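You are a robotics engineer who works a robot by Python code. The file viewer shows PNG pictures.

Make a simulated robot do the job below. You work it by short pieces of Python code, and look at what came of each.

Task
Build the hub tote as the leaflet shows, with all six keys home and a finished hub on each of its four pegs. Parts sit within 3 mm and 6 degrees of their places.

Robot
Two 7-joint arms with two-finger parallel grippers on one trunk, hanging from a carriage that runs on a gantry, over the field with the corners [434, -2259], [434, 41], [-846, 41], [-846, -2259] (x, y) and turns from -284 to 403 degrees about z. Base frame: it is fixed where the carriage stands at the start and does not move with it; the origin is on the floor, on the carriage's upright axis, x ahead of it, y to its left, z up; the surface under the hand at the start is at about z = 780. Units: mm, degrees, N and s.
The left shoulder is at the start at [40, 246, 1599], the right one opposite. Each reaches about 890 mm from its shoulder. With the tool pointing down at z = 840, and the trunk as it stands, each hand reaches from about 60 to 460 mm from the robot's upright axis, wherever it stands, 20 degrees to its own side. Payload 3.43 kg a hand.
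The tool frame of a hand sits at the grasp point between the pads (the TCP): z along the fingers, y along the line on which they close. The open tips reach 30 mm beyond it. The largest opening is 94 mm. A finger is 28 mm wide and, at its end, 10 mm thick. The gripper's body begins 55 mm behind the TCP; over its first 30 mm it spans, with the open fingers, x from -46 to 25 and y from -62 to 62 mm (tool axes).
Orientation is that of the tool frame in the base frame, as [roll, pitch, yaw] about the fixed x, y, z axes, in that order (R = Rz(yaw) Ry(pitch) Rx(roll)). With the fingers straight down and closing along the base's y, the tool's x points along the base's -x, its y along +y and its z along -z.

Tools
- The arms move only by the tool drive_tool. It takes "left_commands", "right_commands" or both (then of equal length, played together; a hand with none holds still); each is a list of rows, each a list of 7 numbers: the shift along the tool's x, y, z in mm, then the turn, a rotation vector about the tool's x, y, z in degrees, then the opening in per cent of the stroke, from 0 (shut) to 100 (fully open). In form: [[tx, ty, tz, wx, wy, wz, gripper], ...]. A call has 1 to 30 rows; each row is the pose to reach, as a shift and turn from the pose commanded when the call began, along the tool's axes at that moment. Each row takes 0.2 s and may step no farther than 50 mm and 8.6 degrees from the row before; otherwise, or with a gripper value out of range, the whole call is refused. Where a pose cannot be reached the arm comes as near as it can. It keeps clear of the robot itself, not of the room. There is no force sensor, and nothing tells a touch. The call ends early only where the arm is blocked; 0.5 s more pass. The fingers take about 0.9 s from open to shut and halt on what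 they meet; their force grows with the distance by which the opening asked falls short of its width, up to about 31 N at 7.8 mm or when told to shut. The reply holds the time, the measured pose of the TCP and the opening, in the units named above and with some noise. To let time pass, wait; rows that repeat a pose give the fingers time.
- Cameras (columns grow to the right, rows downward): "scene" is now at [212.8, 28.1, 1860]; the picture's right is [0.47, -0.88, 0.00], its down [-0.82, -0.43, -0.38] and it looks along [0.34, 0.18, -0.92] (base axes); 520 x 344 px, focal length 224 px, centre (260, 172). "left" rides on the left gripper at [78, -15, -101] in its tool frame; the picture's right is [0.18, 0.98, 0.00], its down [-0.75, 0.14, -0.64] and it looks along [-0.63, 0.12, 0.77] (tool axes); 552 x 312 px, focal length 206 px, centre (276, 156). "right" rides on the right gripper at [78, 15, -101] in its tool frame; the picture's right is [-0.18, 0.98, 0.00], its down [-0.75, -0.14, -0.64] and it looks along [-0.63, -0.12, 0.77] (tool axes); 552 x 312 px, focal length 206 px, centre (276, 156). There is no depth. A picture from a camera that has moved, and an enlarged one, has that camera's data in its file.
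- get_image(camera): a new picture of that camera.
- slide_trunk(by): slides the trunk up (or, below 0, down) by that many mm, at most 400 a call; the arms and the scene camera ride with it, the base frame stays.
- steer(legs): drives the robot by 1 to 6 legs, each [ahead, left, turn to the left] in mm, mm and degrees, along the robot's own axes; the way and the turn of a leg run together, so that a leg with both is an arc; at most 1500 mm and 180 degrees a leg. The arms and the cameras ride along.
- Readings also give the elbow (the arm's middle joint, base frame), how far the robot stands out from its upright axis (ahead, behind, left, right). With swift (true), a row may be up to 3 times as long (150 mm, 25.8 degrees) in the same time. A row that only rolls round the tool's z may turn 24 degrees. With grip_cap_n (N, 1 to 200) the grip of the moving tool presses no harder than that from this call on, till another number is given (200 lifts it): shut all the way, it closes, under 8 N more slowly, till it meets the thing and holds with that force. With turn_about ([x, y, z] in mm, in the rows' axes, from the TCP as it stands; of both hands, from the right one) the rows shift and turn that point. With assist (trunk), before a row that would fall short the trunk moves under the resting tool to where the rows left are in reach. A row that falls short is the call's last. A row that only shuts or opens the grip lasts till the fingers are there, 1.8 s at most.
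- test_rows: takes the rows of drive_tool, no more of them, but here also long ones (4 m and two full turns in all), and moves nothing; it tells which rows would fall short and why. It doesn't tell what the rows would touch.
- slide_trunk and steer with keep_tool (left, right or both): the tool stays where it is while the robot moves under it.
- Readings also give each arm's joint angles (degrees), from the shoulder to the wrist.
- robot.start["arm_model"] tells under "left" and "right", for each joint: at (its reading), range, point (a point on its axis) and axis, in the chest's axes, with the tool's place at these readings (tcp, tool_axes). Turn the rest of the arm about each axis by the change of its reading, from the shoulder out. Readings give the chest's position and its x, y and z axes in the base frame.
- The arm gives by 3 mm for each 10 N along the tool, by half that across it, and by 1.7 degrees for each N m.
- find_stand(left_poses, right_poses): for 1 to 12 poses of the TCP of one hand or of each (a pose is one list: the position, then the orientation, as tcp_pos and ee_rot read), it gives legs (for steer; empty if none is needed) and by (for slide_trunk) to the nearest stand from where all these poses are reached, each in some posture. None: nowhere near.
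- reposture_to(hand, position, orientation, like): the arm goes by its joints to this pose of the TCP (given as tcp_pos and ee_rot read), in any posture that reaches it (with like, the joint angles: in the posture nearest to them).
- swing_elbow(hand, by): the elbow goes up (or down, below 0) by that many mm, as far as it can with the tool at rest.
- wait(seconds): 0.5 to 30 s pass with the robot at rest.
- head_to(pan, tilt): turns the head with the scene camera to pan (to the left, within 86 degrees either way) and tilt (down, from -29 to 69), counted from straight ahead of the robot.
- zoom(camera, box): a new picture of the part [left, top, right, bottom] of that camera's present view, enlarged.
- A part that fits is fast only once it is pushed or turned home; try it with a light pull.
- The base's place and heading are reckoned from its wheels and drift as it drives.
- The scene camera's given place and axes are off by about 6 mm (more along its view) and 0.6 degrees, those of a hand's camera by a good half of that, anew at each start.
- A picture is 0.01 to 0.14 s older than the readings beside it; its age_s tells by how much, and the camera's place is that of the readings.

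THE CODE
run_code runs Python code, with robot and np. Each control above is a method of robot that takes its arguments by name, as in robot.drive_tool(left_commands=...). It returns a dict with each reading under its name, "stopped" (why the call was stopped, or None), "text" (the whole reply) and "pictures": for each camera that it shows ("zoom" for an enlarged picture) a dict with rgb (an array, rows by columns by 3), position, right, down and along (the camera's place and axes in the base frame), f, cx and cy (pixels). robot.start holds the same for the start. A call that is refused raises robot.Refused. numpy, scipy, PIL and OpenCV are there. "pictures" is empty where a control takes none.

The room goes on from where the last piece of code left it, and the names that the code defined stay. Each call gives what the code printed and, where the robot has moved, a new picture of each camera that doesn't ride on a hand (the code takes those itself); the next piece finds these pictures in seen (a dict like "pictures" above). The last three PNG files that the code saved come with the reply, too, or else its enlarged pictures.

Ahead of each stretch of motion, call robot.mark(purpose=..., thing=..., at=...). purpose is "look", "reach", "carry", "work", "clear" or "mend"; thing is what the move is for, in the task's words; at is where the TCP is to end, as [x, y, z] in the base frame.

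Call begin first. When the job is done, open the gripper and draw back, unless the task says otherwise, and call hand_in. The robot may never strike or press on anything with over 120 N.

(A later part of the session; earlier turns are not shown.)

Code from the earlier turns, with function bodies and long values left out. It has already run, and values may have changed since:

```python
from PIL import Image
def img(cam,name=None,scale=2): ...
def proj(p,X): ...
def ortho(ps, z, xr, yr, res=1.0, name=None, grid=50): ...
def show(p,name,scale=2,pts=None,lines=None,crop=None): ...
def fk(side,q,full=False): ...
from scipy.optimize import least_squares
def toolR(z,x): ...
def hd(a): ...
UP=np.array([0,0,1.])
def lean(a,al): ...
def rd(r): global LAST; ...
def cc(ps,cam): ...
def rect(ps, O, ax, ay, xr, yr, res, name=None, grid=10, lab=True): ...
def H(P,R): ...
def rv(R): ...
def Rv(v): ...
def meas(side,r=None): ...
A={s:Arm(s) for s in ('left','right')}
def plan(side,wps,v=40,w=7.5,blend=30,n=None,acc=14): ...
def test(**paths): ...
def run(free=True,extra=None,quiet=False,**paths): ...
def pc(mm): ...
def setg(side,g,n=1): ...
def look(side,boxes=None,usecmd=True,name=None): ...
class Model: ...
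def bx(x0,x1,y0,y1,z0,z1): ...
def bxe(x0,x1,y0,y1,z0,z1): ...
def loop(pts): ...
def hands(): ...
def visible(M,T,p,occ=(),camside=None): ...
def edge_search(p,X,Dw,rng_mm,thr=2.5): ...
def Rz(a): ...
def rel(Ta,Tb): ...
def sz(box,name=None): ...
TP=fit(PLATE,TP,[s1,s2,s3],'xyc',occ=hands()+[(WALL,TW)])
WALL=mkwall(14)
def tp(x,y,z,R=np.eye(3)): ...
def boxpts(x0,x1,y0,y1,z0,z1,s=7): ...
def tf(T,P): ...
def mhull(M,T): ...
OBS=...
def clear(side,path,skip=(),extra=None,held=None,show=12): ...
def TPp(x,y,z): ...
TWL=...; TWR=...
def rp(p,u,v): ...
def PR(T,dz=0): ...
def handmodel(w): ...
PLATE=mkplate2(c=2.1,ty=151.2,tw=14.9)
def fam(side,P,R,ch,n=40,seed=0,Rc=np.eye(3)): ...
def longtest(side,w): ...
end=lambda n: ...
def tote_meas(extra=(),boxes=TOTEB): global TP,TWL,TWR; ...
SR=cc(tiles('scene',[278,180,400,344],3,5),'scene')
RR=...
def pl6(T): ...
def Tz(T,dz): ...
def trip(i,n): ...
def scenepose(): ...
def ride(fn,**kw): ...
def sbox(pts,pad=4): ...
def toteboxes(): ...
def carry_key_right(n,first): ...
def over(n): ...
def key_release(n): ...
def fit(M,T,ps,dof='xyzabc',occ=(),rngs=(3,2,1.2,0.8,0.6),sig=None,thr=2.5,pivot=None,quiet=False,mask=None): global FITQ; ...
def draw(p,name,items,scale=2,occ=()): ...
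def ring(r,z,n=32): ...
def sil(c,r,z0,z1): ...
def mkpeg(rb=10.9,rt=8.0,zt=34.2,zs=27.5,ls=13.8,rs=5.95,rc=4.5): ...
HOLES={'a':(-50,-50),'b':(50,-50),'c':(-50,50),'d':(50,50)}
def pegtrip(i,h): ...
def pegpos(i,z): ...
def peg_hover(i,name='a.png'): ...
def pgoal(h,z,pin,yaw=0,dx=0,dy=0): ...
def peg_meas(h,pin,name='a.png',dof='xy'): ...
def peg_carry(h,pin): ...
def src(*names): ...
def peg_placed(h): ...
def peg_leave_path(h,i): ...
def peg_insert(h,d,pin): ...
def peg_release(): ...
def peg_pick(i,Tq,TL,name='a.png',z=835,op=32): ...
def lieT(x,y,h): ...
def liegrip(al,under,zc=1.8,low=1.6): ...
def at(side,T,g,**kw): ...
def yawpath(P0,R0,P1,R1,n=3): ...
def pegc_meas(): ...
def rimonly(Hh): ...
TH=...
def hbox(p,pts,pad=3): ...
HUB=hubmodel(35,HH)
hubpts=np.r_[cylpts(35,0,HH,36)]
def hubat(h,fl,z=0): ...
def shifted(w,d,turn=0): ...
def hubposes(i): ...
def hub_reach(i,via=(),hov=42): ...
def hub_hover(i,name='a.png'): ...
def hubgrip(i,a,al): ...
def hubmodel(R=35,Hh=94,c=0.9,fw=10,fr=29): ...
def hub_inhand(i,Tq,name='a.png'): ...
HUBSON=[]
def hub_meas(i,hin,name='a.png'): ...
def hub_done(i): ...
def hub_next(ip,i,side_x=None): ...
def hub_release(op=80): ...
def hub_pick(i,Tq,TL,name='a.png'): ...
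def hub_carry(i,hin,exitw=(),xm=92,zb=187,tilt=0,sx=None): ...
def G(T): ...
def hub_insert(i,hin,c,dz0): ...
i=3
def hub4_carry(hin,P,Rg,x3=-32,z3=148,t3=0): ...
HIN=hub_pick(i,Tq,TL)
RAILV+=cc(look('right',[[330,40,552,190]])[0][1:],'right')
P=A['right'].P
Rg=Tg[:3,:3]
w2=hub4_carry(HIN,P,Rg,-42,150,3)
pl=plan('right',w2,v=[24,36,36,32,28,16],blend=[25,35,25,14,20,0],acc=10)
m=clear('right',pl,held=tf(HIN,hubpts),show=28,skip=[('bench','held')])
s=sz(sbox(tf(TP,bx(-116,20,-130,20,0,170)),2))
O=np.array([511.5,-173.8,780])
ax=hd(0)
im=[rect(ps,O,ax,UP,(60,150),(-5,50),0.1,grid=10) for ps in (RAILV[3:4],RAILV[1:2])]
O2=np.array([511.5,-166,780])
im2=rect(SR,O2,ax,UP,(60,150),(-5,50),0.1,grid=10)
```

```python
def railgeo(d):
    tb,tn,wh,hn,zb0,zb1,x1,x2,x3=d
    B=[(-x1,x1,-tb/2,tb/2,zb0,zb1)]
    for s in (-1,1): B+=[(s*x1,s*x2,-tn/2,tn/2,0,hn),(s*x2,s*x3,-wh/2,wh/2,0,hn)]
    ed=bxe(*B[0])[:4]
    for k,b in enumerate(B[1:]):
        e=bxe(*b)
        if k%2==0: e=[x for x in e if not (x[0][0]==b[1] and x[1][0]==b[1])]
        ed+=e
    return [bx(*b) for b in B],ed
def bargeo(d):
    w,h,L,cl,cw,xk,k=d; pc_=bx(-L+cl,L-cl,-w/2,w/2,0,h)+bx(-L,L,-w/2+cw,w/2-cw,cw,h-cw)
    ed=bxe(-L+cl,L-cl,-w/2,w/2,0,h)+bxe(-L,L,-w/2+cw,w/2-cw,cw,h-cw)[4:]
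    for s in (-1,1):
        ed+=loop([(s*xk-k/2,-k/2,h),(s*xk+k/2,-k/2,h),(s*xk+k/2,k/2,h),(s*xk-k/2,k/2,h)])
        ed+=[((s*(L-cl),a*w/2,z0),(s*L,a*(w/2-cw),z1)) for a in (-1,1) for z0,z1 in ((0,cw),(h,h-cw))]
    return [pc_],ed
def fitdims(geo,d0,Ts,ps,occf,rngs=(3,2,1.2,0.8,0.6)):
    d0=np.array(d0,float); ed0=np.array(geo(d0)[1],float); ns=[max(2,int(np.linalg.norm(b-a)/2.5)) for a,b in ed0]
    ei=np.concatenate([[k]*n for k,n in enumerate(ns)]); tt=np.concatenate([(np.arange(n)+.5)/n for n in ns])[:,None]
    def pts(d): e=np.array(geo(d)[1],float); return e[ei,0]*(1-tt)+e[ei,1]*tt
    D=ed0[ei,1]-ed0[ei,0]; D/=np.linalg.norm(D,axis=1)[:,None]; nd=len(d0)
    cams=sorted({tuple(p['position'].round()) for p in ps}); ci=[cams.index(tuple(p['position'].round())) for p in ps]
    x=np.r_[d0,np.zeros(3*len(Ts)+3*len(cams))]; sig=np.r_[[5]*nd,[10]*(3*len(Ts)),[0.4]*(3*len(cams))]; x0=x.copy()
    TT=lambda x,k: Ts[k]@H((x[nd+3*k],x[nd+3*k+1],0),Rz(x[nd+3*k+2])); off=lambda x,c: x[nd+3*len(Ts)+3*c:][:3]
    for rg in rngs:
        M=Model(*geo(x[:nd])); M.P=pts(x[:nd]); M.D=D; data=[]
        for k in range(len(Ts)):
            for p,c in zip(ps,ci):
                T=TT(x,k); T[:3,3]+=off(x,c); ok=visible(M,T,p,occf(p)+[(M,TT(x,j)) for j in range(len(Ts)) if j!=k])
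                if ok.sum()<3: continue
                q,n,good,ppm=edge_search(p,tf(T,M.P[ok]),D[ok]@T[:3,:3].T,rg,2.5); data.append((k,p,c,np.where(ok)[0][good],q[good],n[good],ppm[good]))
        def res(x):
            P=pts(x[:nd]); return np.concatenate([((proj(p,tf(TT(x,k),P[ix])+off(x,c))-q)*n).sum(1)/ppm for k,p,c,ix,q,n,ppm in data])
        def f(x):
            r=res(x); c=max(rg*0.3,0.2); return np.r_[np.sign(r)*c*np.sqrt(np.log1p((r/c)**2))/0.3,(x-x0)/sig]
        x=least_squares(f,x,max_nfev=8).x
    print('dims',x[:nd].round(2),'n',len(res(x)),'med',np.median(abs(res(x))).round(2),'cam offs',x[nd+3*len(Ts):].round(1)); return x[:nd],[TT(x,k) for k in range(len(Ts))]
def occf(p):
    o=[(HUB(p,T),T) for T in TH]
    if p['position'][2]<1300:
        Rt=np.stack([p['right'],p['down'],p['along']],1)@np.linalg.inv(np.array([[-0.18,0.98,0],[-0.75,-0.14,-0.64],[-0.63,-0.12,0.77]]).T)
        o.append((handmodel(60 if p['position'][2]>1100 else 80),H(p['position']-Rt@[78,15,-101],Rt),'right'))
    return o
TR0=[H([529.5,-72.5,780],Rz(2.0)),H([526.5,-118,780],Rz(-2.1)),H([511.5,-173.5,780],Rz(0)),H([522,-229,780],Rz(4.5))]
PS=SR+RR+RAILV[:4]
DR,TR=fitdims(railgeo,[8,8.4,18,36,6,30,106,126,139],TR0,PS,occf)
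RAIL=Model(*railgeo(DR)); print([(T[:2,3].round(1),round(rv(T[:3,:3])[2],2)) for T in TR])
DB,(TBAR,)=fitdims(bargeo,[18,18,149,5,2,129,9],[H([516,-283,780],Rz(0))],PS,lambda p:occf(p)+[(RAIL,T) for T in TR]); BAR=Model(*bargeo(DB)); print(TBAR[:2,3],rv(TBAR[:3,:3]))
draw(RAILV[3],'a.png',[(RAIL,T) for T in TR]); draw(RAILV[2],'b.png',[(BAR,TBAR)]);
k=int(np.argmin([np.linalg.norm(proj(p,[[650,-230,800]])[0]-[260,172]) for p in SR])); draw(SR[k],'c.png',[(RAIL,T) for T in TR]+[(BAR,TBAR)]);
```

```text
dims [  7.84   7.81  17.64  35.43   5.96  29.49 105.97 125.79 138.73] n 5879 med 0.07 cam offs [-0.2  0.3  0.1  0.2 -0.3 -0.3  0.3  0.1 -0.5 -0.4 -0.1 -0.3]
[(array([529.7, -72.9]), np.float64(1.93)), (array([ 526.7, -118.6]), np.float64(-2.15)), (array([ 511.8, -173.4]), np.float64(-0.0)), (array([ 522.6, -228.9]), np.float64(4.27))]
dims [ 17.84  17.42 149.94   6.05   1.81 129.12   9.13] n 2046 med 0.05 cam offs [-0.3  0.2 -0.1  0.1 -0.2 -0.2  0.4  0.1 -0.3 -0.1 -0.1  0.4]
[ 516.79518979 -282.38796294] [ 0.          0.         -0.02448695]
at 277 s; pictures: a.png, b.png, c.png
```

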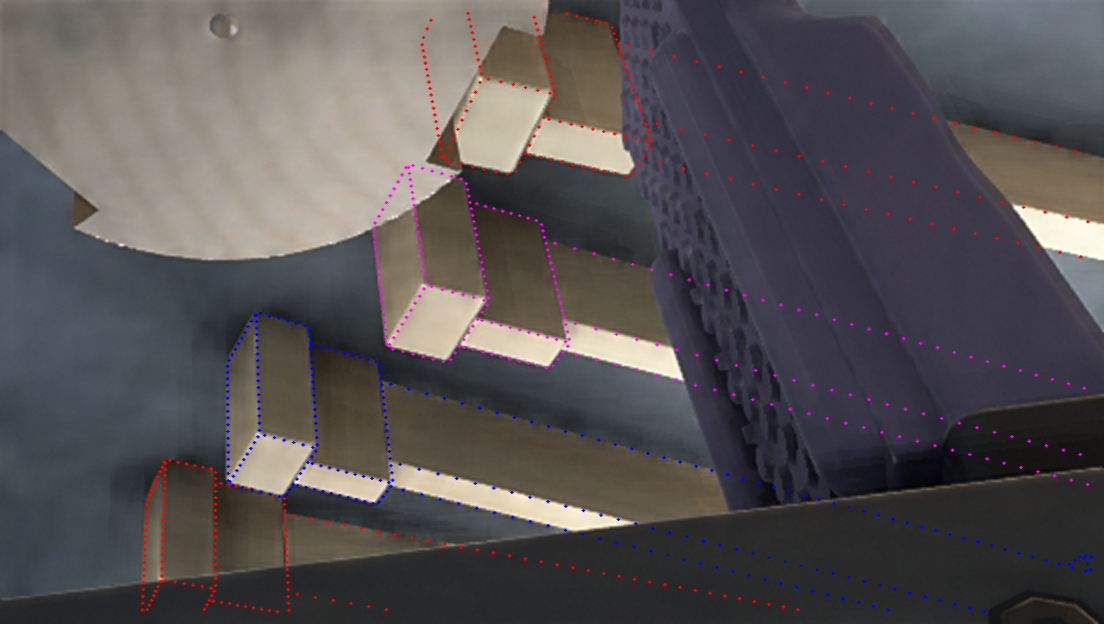

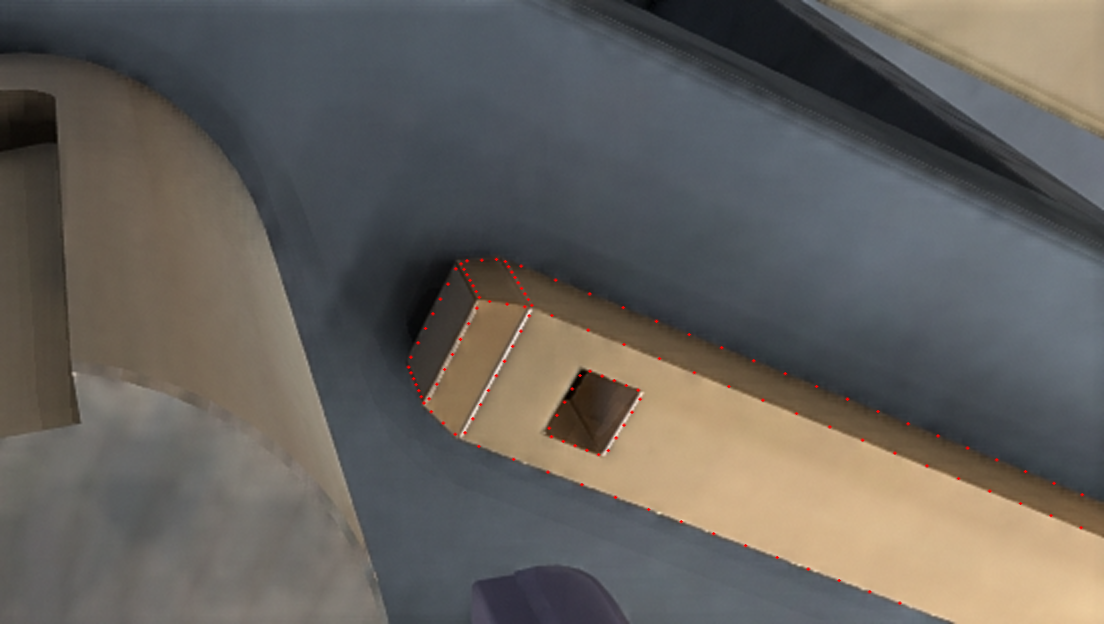

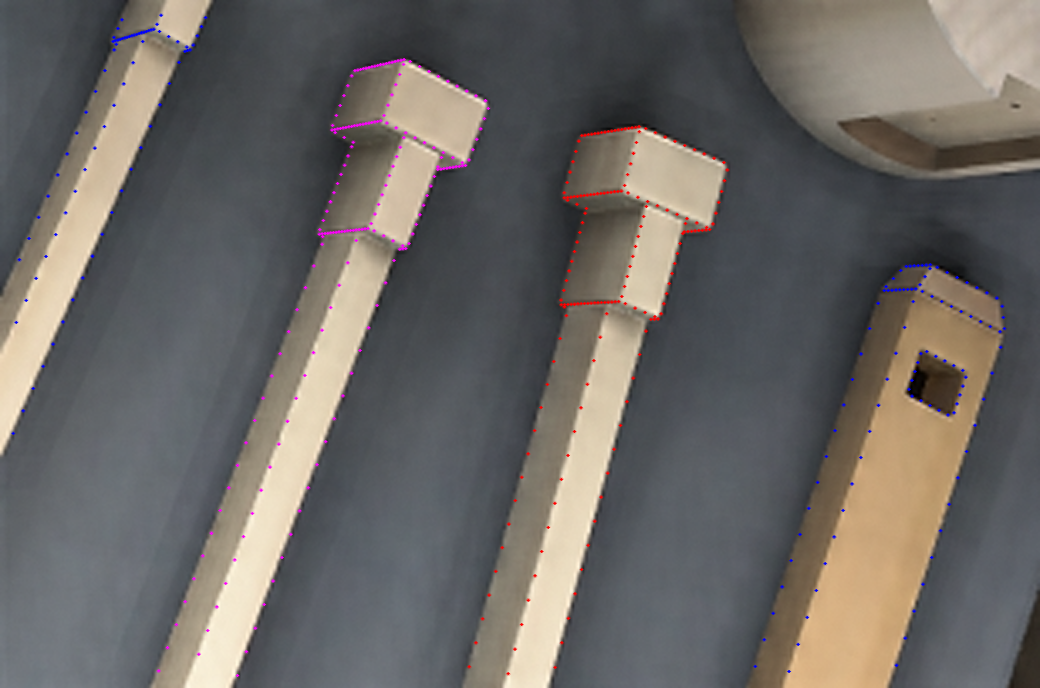

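```python
OBS.pop('rails',None)
for k,T in enumerate(TR): OBS['rail%d'%k]=mhull(RAIL,T)
OBS['bar']=mhull(BAR,TBAR)
for h in 'abcd': OBS.pop('pin'+h,None)
railpts=np.concatenate([boxpts(*np.sort(np.array(b).T[[0,1,2]][:,[0,-1]],axis=1).ravel(),4) for b in railgeo(DR)[0]])
def railgrip(k,flip,al=0,zc=28,xo=0):
    h=rv(TR[k][:3,:3])[2]+(180 if flip else 0); R=lean(h,al); return H(TR[k][:3,3]+UP*zc-hd(h)*xo-16*R[:,2],R)
def railat(sx,z,flip,dx=0,dy=0): return tp(sx*96+0.2+dx,0.55+dy,z,Rz(90 if flip else -90))
def rail_carry(k,sx,flip,rin,P,Rg,zh=124,zt=142):
    def G(T): T=T@np.linalg.inv(rin); return (T[:3,3],T[:3,:3])
    Pf,Rf=G(railat(sx,zh,flip)); Ri=lambda f: Rv(rv(Rf@Rg.T)*f)@Rg
    return [(P+UP*62,Rg),(G(railat(sx,zt-15,flip,dy=-300))[0],Ri(0.85)),G(railat(sx,zt,flip,dy=-235)),G(railat(sx,zt,flip,dy=-5)),(Pf,Rf)]
P=A['right'].P; R0=A['right'].R
for flip in (False,True):
  for al in (0,4):
    for k,sx in ((0,1),(0,-1)):
        Tg=railgrip(k,flip,al); rin=np.linalg.inv(Tg)@TR[k]; Ri=lambda f: Rv(rv(Tg[:3,:3]@R0.T)*f)@R0
        w=[(P+UP*55,None),(TPp(-45,-55,250),Ri(0.1)),(TPp(-45,-180,245),Ri(0.5)),PR(Tg,70),PR(Tg)]
        w2=rail_carry(k,sx,flip,rin,Tg[:3,3],Tg[:3,:3]); Te=railat(sx,38,flip)@np.linalg.inv(rin)
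        print(flip,al,sx,longtest('right',w+w2+[PR(Te)])[:140])
        if k==0 and sx==1: at('right',Te,pc(14),show=25)
```

```text
False 0 1 every row is in reach
clear(1 rows): fing-hubd 5@1, fing-hubb 6@1, body-hubd 9@1, body-hubb 12@1, cam-wallR 15@1, fing-plate 18@1
False 0 -1 every row is in reach
False 4 1 every row is in reach
clear(1 rows): fing-hubb 3@1, fing-hubd 7@1, body-hubb 10@1, body-hubd 11@1, cam-wallR 11@1, fing-plate 17@1
False 4 -1 every row is in reach
True 0 1 right hand would fall short: row 2, 3, 4 (row 2: the arm would meet the robot's body; short by 23.0 mm and 4.0 degrees; another posture of t
clear(1 rows): fing-hubd 5@1, fing-hubb 6@1, body-hubd 9@1, body-hubb 12@1, cam-wallR 15@1, fing-plate 18@1
True 0 -1 right hand would fall short: row 2, 3, 4 (row 2: the arm would meet the robot's body; short by 23.0 mm and 4.0 degrees; another posture of t
True 4 1 right hand would fall short: row 2, 3, 4 (row 2: the arm would meet the robot's body; short by 22.0 mm and 3.0 degrees; another posture of t
clear(1 rows): fing-hubb 3@1, fing-hubd 7@1, body-hubb 10@1, body-hubd 11@1, cam-wallR 11@1, fing-plate 17@1
True 4 -1 right hand would fall short: row 2, 3, 4 (row 2: the arm would meet the robot's body; short by 22.0 mm and 3.0 degrees; another posture of t
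at 277 s; pictures: scene
```

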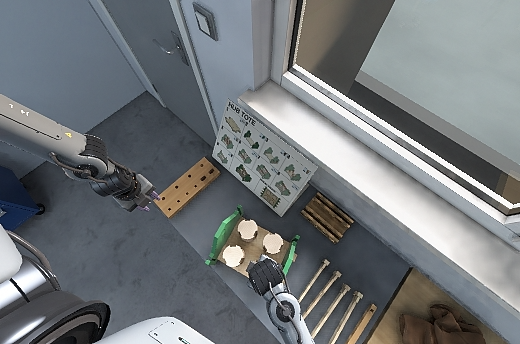

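```python
k=0; Tg=railgrip(k,False); Ri=lambda f: Rv(rv(Tg[:3,:3]@R0.T)*f)@R0
w=[(P+UP*55,None),(TPp(-42,-58,250),Ri(0.05)),(TPp(-42,-185,248),Ri(0.45),pc(26)),PR(Tg,85),PR(Tg,32)]
g0=A['right'].g; A['right'].g=pc(80)
pl=plan('right',w,v=[22,36,36,33,15],blend=[25,25,35,25,0],acc=10,w=8); m=clear('right',pl,show=32); ok=test(right=pl); A['right'].g=g0
print([round(g*.94) for T,g in pl])
```

```text
clear(21 rows): fing-huba 2@1, fing-hubb 10@1, fing-wallR 16@10, fing-rail0 17@21, fing-rail1 18@21, cam-wallR 24@1, body-wallR 24@1
test: every row is in reach
[80, 80, 80, 80, 80, 78, 66, 52, 39, 26, 26, 26, 26, 26, 26, 26, 26, 26, 26, 26, 26]
at 277 s; pictures: scene
```

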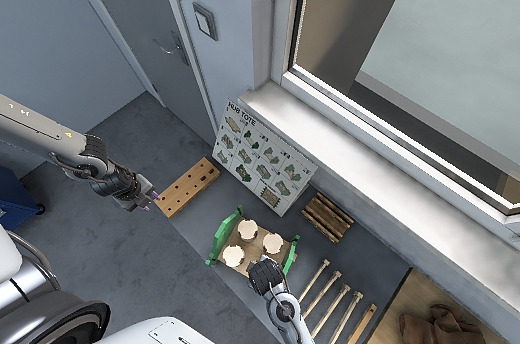

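```python
_plan0=plan
def plan(side,wps,**kw):
    pl=_plan0(side,wps,**kw); out=[]; g=A[side].g; ge=pl[-1][1]
    for T,x in pl:
        if abs(x-ge)<4.5 and abs(g-ge)>1e-6: g=ge
        elif abs(x-g)>=4.5: g=x
        out.append((T,g))
    return out
hub_release()
robot.mark(purpose='reach',thing='lower rail',at=[float(v) for v in Tg[:3,3]])
pl=plan('right',w,v=[22,36,36,33,15],blend=[25,25,35,25,0],acc=10,w=8); run(right=pl)
def rail_hover(k,name='a.png'):
    zl,TL=look('right',[[200,0,352,200]]); q=cc(zl[1:],'right')
    T=fit(RAIL,TR[k],q,'yc',occ=hands(),rngs=(2.5,1.5,1,0.6),sig=[3,0.3]); draw(q[0],name,[(RAIL,T)],occ=hands()); return T,TL
Tq,TL=rail_hover(k)
ss=tote_meas(boxes=toteboxes(),extra=[(HUB(s,T),T) for T in HUBSON])
for j,h in enumerate('dcba'):
    T=hubat(h,30); s=sz(sbox(tf(T,bx(-40,40,-40,40,0,94)),2)); T2=fit(HUB,T,[s],'xyc',occ=hands()+[(WALL,TWL),(WALL,TWR)],rngs=(2,1.2,0.7),quiet=True); print(h,rel(tp(*HOLES[h],34,Rz(30)),T2)[0],(np.linalg.inv(TP)@T2)[:3,3].round(1),FITQ)
s=sz(sbox(tf(TP,bx(-116,116,-130,130,0,170)),2),'b.png')
```

```text
right n 2 cmd [472.1  94.5 912.9] dev [ 0.1 -0.2 -0.2] [0.02 0.14 0.08] w 80.3 q [-11.8, 11.8, -53.7, 107.0, -4.4, -86.6, -31.2] chz 1462.3
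right n 20 cmd [529.7 -72.9 856. ] dev [-0.5 -0.4  0.4] [-0.21  0.19 -0.03] w 26.0 q [-26.3, 18.8, -25.4, 108.9, -18.5, -76.8, -117.9] chz 1461.6
fit yc [0.58 0.02] sd [0.03 0.05] n 88 med 0.04
plate moved (array([0.11, 0.12, 0.  ]), array([ 0.,  0., -0.]))
  wall (array([ -0.39, 118.09,   0.  ]), array([ 0.07, -0.  ,  0.13]))
  wall (array([   0.73, -117.06,    0.  ]), array([ 0.04, -0.  , -0.06]))
d [0.51 0.4  0.  ] [50.2 50.6 34. ] (281, 0.2034604576581524)
c [0.56 0.67 0.  ] [-49.8  50.9  34. ] (293, 0.1743528919454822)
b [0.34 0.35 0.  ] [ 50.1 -49.5  34. ] (287, 0.275330641528158)
a [0.46 0.86 0.  ] [-50. -49.  34.] (182, 0.21810226577869385)
at 282 s; pictures: scene, a.png, b.png
```

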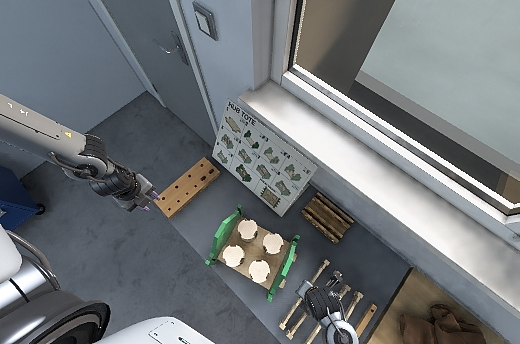

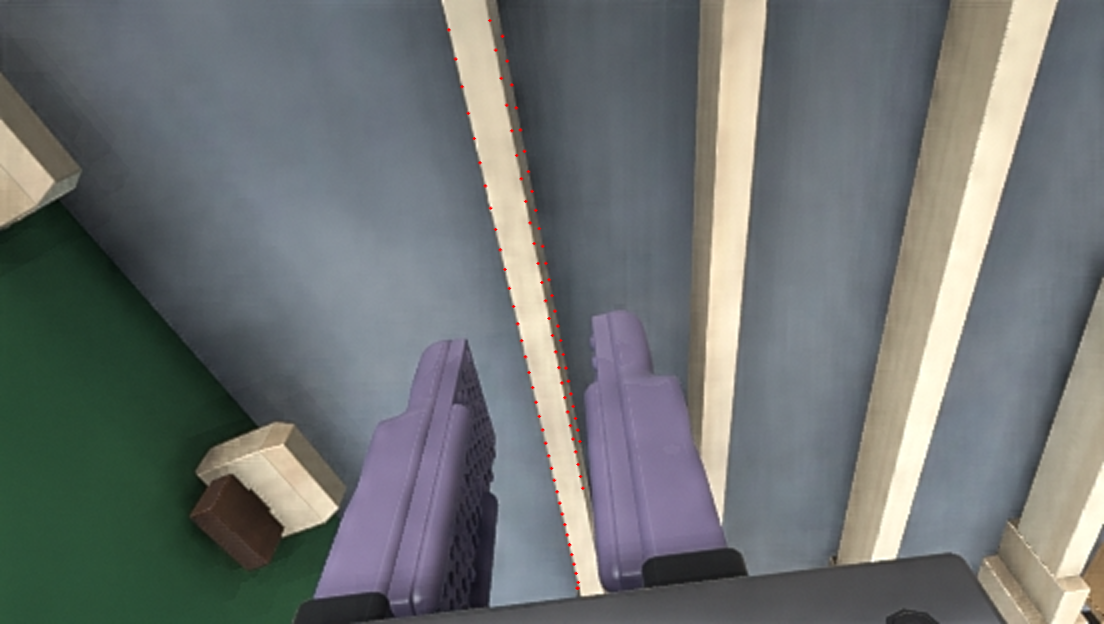

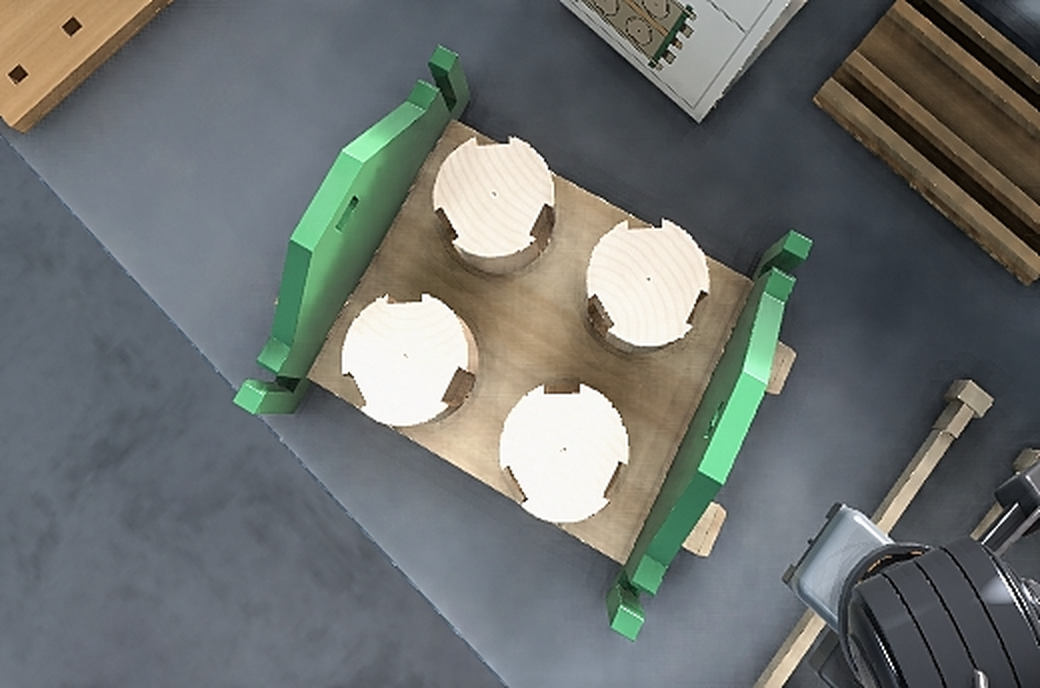

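```python
def railends(T): return [sz(b) for b in [sbox(tf(T,bx(s*95,s*142,-14,14,0,38)),2) for s in (-1,1)] if b[2]-b[0]>5 and b[3]-b[1]>5]
def rail_pick(k,Tq,TL,name='a.png'):
    Tg=railgrip(k,False); Tw=Tq@np.linalg.inv(TR[k])@Tg; P=A['right'].P+Tw[:3,3]-TL[:3,3]
    run(right=plan('right',[(P,Tg[:3,:3])],v=11,acc=7),free=False)
    run(right=setg('right',0),free=False); assert 6<LAST['right_grip_width']<8.5
    zl,TL=look('right',[[200,0,352,200]]); q=cc(zl[1:],'right'); OBS.pop('rail%d'%k)
    se=railends(TR[k]); Ts=fit(RAIL,TR[k],se,'xyc',occ=hands(),rngs=(2,1.2,0.7,0.5),sig=[1.5,1,0.3])
    T=fit(RAIL,Ts,q,'yc',occ=hands(),rngs=(2,1.2,0.7,0.5),sig=[3,0.3]); draw(q[0],name,[(RAIL,T)],occ=hands())
    rin=np.linalg.inv(TL)@T; print('in hand',rel(np.linalg.inv(Tg)@TR[k],rin)); return rin
RIN=rail_pick(k,Tq,TL)
sx=1; P=A['right'].P
w2=rail_carry(k,sx,False,RIN,P,A['right'].R)
pl=plan('right',w2,v=[22,36,36,36,12],blend=[30,25,30,8,0],acc=10,w=7); m=clear('right',pl,held=tf(RIN,railpts),show=28,skip=[('bench','held')]); ok=test(right=pl)
```

```text
right n 5 cmd [529.9 -72.4 823.7] dev [ 0.4  0.  -0. ] [-0.21  0.19 -0.03] w 26.0 q [-23.5, 19.5, -28.6, 102.2, -14.9, -72.0, -118.8] chz 1462.1
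right n 1 cmd [529.9 -72.4 823.7] dev [ 0.4  0.  -0.1] [-0.21  0.19 -0.03] w 6.8 q [-23.5, 19.6, -28.6, 102.2, -14.9, -71.9, -118.8] chz 1462.1
fit xyc [-0.35 -0.55 -0.02] sd [0.04 0.2  0.1 ] n 163 med 0.06
fit yc [1.13 0.05] sd [0.13 0.16] n 38 med 0.05
in hand (array([-0.53,  0.04,  0.66]), array([ 0.16, -0.22, -0.04]))
clear(25 rows): held-wallL 5@25, held-wallR 5@25, held-hubd 7@25, held-hubb 7@24, fing-hubb 13@25, fing-hubd 13@25, fing-bench 16@1, held-rail1 19@3, fing-rail1 23@1, fing-wallR 26@20
test: every row is in reach
at 284 s; pictures: scene, a.png
```

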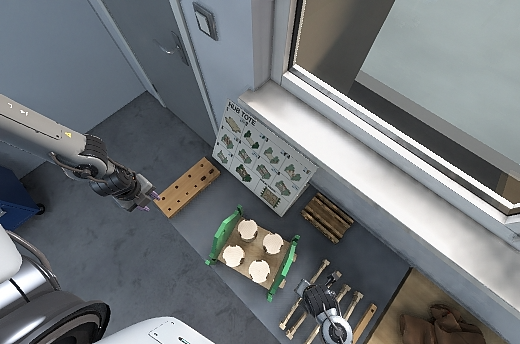

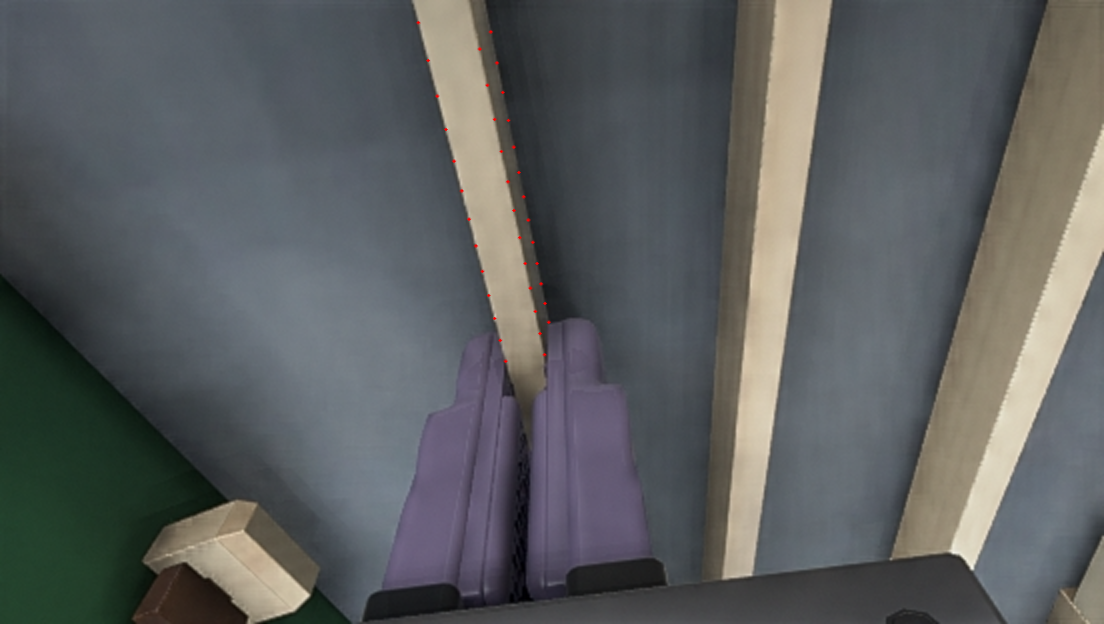

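```python
m=clear('right',pl[:-3],held=tf(RIN,railpts),show=28,skip=[('bench','held')]); assert m>10
def Gr(T): T=T@np.linalg.inv(RIN); return (T[:3,3],T[:3,:3])
robot.mark(purpose='carry',thing='lower rail',at=[float(v) for v in Gr(railat(sx,40,False))[0]])
run(right=pl)
Tn=A['right'].T@RIN; se=railends(Tn)
for j,p in enumerate(se): draw(p,'ab'[j]+'.png',[(RAIL,Tn),(WALL,TWL),(WALL,TWR)],occ=hands())
img('right','c.png');
```

```text
clear(22 rows): held-wallR 11@15, held-hubb 14@17, held-hubd 14@19, fing-bench 16@1, held-rail1 19@3, fing-rail1 23@1, held-wallL 23@22, fing-wallR 26@20, fing-hubb 28@21
right n 25 cmd [600.9 181.7 947.1] dev [1.2 0.7 0.6] [-0.13  0.01 -0.04] w 6.8 q [5.6, -5.5, -48.5, 88.1, 8.1, -96.0, -49.2] chz 1461.9
at 289 s; pictures: scene, a.png, b.png, c.png
```

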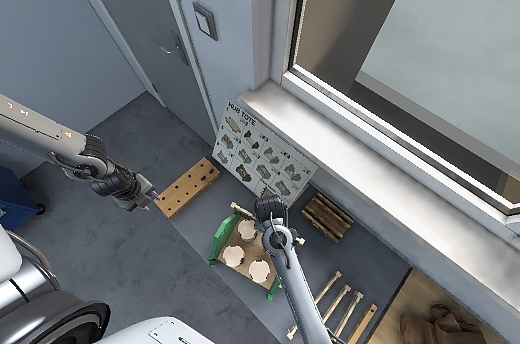

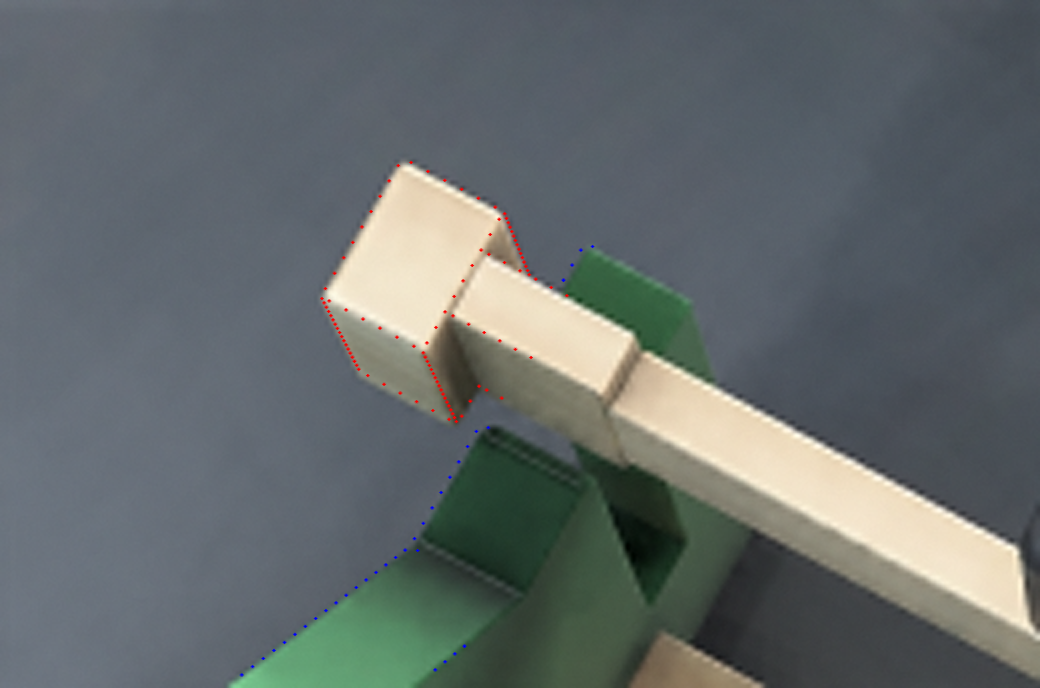

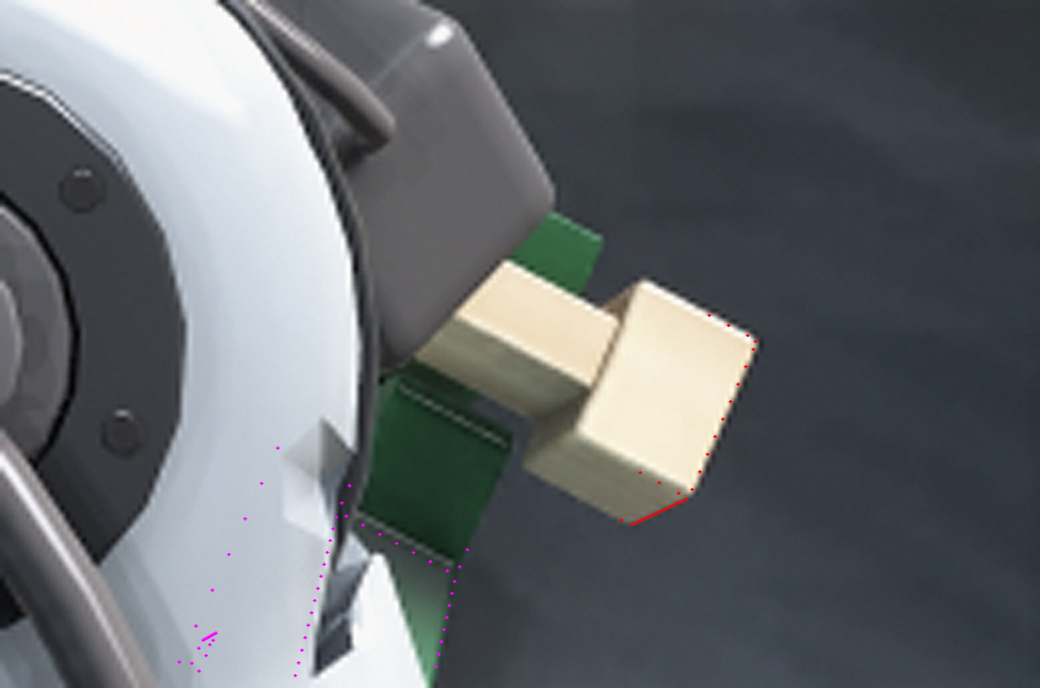

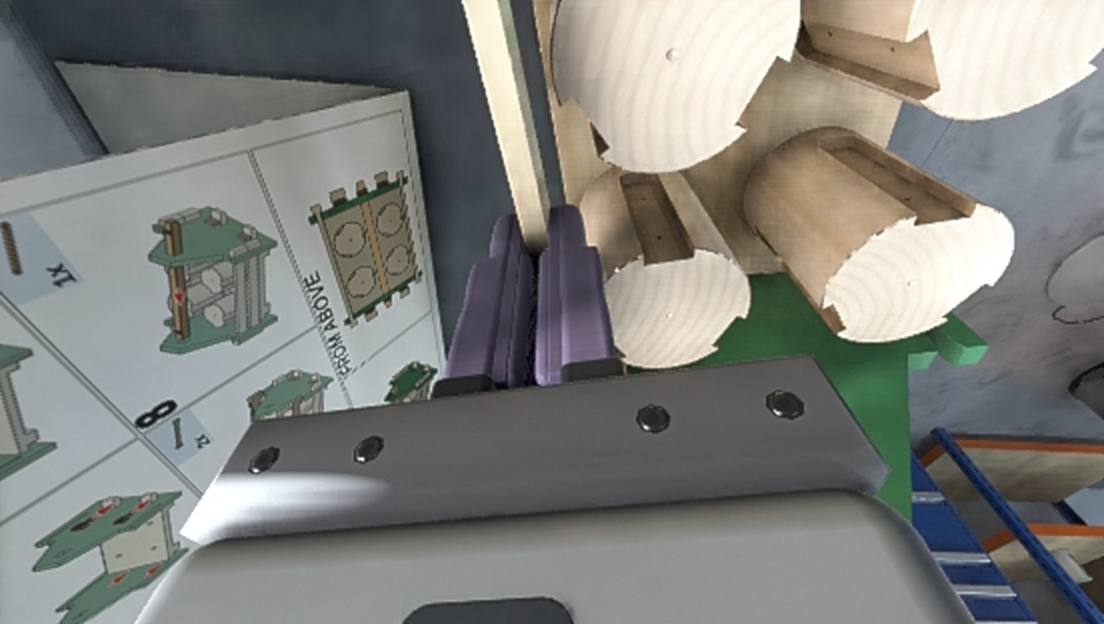

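```python
RAILSON=[]
def rail_meas(sx,rin,drawit=True):
    Tn=A['right'].T@rin; Tn[2,3]=(Tn[2,3]+(meas('right')@rin)[2,3])/2
    se=[sz(sbox(tf(Tn,bx(s*100,s*142,-26,26,-15,38)),2)) for s in (-1,1)]
    cam=[(Model([bx(64,114,-8,38,-140,-86)],[((0,0,0),(0,0,1))]),A['right'].T)]
    T=fit(RAIL,Tn,se,'xyc',occ=cam+[(WALL,TWL),(WALL,TWR)],rngs=(2,1.2,0.7,0.5),sig=[2,2,1],mask=lambda P:abs(P[:,0])>103,quiet=True); f0=FITQ
    out=[]
    for p,W,sy in zip(se,(TWL,TWR),(1,-1)):
        Wn=fit(WALL,W,[p],'xy',occ=cam+[(RAIL,T)]+[(RAIL,X) for X in RAILSON]+[(PLATE,TP)],rngs=(1.2,0.8,0.5),sig=[0.7,0.7],mask=lambda P:P[:,2]>90,quiet=True)
        e=tf(np.linalg.inv(Wn)@T,[(-sy*118,0,0),(-sy*DR[7],0,0)]); out.append((e[0,0]-sx*96,sy*e[1,1]-7,e[0,2]))
        print(' wall',rel(W,Wn)[0][:2],FITQ[0],end=';')
        if drawit: draw(p,'ab'[sy<0]+'.png',[(RAIL,T),(WALL,Wn)],occ=cam)
    out=np.array(out); print('\n rail fit',rel(Tn,T)[0],f0,'| lateral L,R',out[:,0].round(2),'head gap L,R',out[:,1].round(2),'z',out[:,2].round(1))
    return out
o=rail_meas(sx,RIN)
```

```text
wall [-0.19 -0.15] 104; wall [0.39 0.14] 27;
 rail fit [ 0.1  -0.01  0.  ] (181, 0.09187798779044828) | lateral L,R [ 0.58 -0.45] head gap L,R [1.26 1.19] z [124.3 124.3]
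at 289 s; pictures: a.png, b.png
```

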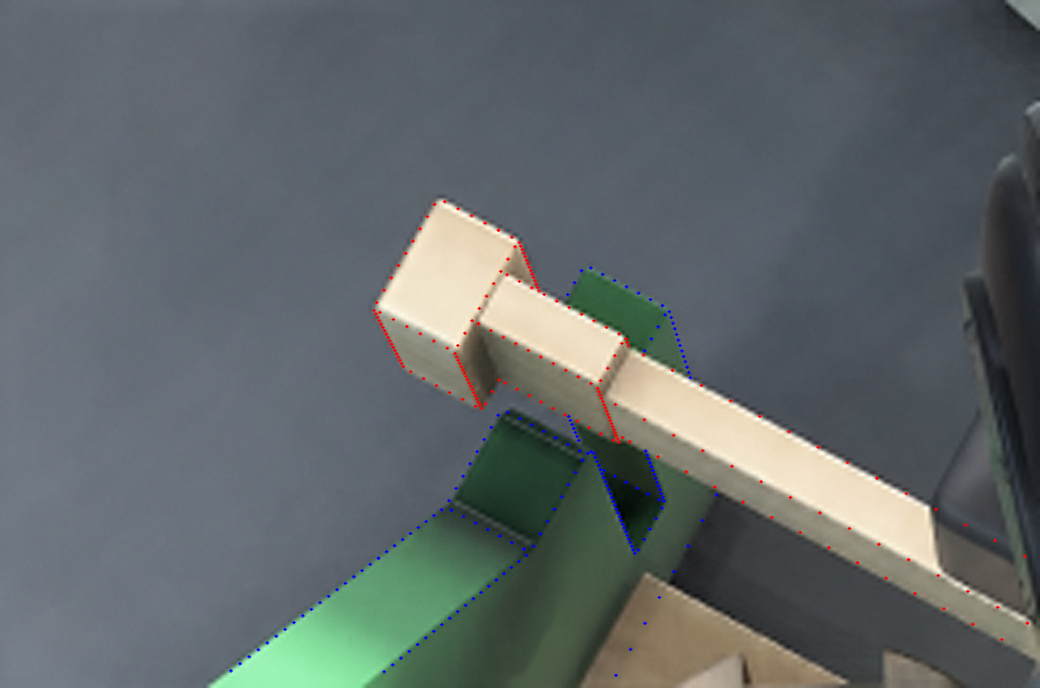

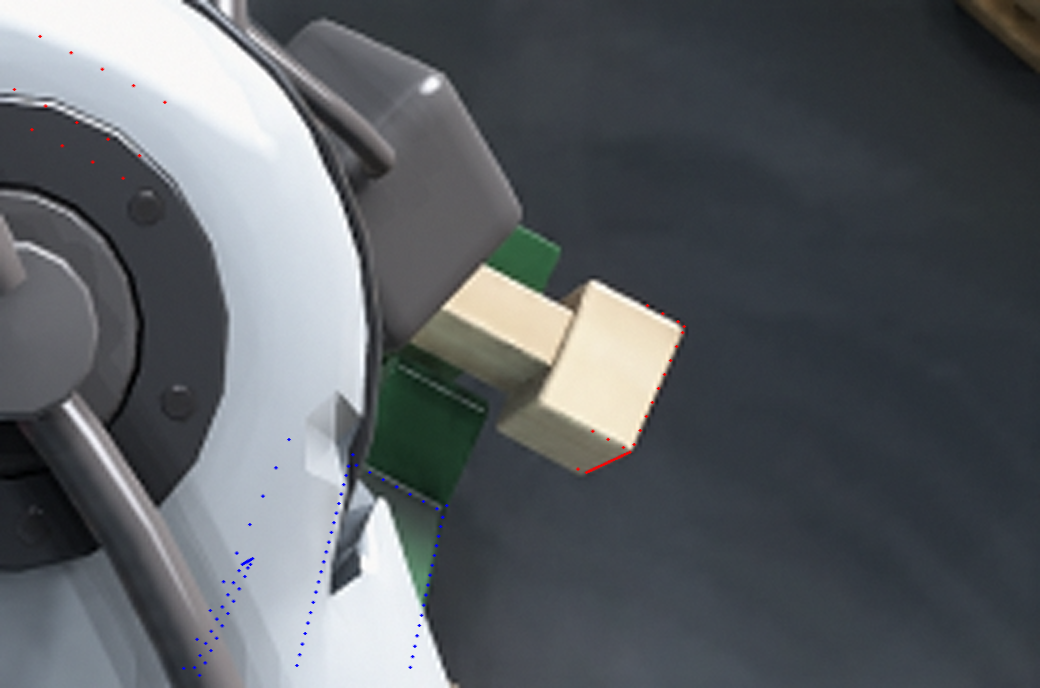

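```python
def rail_enter(o,dz,gain=0.8):
    yaw=np.degrees((o[0,0]-o[1,0])/236); c=np.array([-o[:,0].mean(),(o[1,1]-o[0,1])/2,0])*gain; P=A['right'].P; R=Rz(yaw*gain)@A['right'].R
    run(right=plan('right',[(P+TP[:3,:3]@(c+[0,0,-2.5]),R),(P+TP[:3,:3]@(c+[0,0,-dz]),R)],v=6,acc=5,blend=1),free=False)
rail_enter(o,20)
o=rail_meas(sx,RIN)
```

```text
right n 5 cmd [601.  181.7 927.2] dev [-0.2  0.9  0.8] [-0.12  0.01 -0.23] w 6.8 q [5.3, -5.8, -48.1, 85.0, 7.8, -92.8, -49.3] chz 1461.9
 wall [-0.2   0.16] 110; wall [-0.1   0.32] 23;
 rail fit [-0.12 -0.54 -0.  ] (167, 0.09171268403734842) | lateral L,R [-0.05 -0.49] head gap L,R [1.12 1.2 ] z [104.4 104.5]
at 291 s; pictures: scene, a.png, b.png
```

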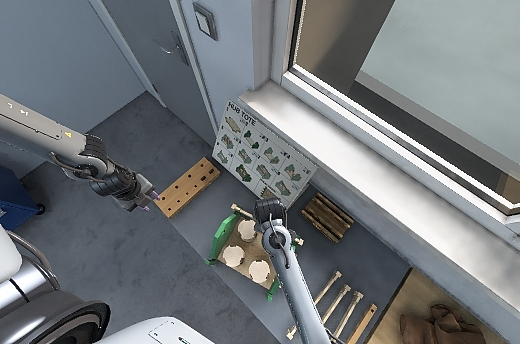

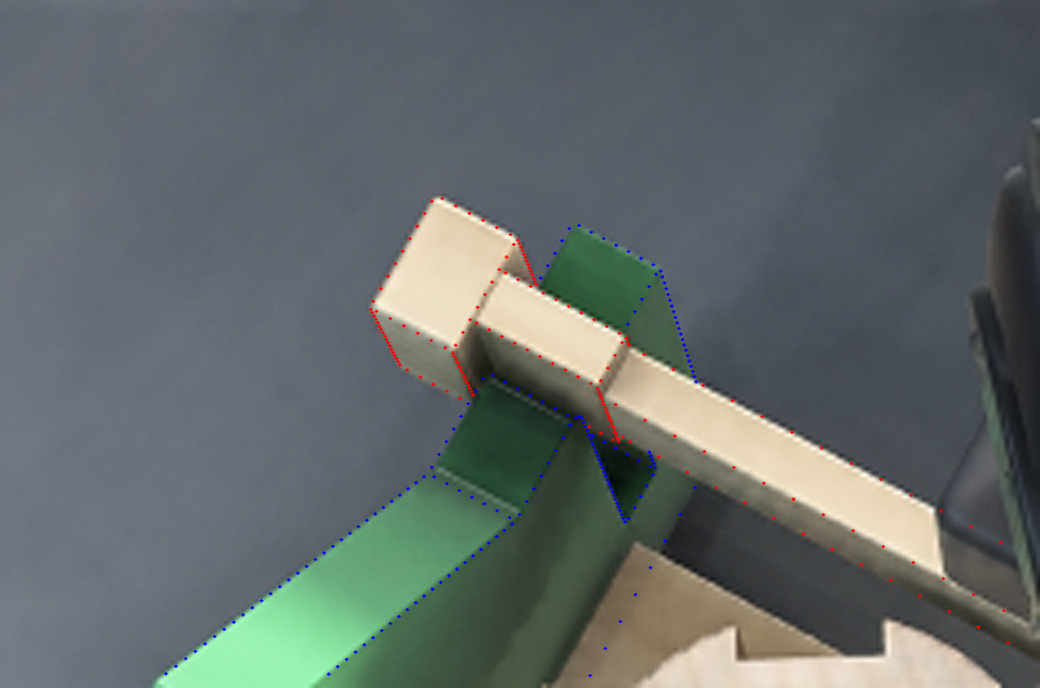

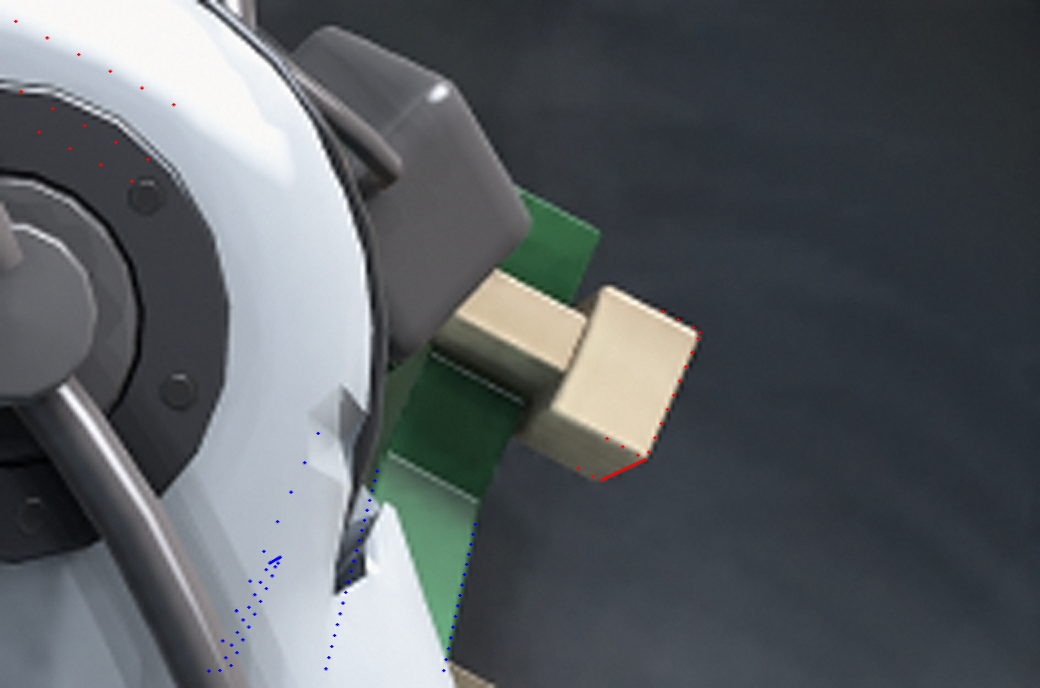

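```python
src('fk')
def armpts(side,q=None):
    q=np.array(LAST[side+'_joint angles'] if q is None else q); p,r,pts,axs=fk(side,q,True); Rc=np.array(LAST['chest axes']).T; ch=np.array(LAST['chest position'])
    return pts@Rc.T+ch,axs@Rc.T,Rc@p+ch
pts,axs,p=armpts('right'); print(tf(np.linalg.inv(TP),pts).round()); print((axs@TP[:3,:3]).round(2)); print(tf(np.linalg.inv(TP),[p]).round())
s=sz(sbox(np.r_[pts[4:],pts[4:]+60,pts[4:]-60,[(pts[3]+pts[4])/2]],5))
show(s,'a.png',pts=list(pts[3:]),lines=[tf(H(pts[4],toolR(axs[4],[1,0,0])),ring(50,0)+ring(50,0)[:1]),[pts[3],pts[4],pts[5],pts[6]]])
```

```text
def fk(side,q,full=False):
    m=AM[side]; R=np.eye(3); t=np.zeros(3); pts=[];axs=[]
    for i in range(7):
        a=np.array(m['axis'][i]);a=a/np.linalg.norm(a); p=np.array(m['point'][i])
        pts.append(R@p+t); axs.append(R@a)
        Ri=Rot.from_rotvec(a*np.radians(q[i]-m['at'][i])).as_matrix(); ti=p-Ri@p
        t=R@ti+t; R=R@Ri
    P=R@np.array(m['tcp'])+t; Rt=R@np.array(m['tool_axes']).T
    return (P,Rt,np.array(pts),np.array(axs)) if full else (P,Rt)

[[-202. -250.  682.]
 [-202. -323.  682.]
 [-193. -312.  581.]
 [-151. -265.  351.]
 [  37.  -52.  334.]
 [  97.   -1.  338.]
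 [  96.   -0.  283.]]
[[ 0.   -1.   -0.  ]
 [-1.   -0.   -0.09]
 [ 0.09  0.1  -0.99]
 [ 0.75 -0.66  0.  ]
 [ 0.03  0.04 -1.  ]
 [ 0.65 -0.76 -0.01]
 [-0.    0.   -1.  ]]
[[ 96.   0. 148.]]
at 291 s; pictures: a.png
```

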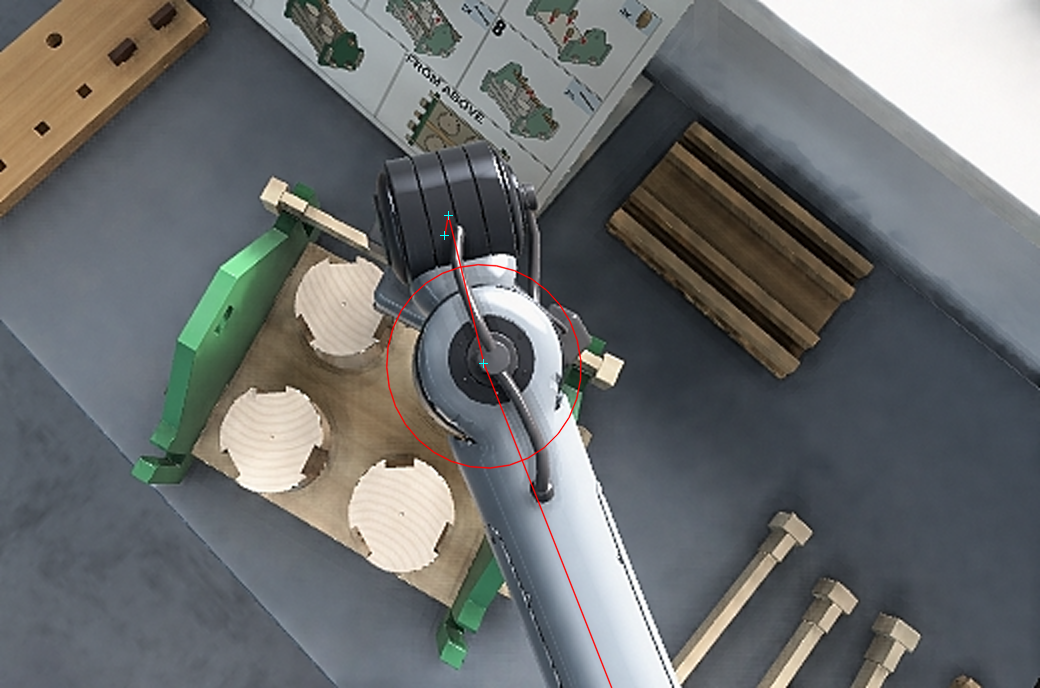

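```python
def rail_down(sx,rin,o,zf):
    print(longtest('right',[(A['right'].P-UP*(o[:,2].mean()-zf+3),None)]))
    robot.mark(purpose='work',thing='rail',at=[float(v) for v in Gr(railat(sx,zf,False))[0]])
    z=o[:,2].mean(); c=np.array([-o[:,0].mean(),(o[1,1]-o[0,1])/2,0])*0.6; P=A['right'].P+TP[:3,:3]@c; zr=LAST['right_tcp_pos'][2]
    if z-zf>14:
        run(right=plan('right',[(P-UP*(z-zf-7),None)],v=11,acc=6),free=False); dev=LAST['right_tcp_pos'][2]-A['right'].P[2]; assert dev<2.0
    run(right=plan('right',[(P-UP*(z-zf+2.3),None)],v=5,acc=5),free=False); print('went',round(LAST['right_tcp_pos'][2]-zr,1),'of',round(zf-z,1))
    return rail_meas(sx,rin)
o=rail_down(sx,RIN,o,40)
img('right','c.png');
```

```text
every row is in reach
right n 8 cmd [601.1 181.8 869.7] dev [-0.  -1.1 -0.7] [-0.12  0.01 -0.23] w 6.8 q [5.4, -7.2, -46.6, 74.4, 6.5, -83.3, -49.3] chz 1461.9
right n 3 cmd [601.1 181.8 860.4] dev [0.5 0.2 2.7] [-0.12  0.01 -0.23] w 6.8 q [5.7, -7.7, -46.4, 72.8, 6.3, -82.2, -49.2] chz 1462.2
went -64.9 of -64.4
 wall [0.47 0.09] 163; wall [-0.1   0.22] 22;
 rail fit [-0.8  -0.25  0.  ] (93, 0.07736106814516507) | lateral L,R [ 0.36 -0.68] head gap L,R [1.81 0.44] z [38.6 38.6]
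at 293 s; pictures: scene, a.png, b.png, c.png
```

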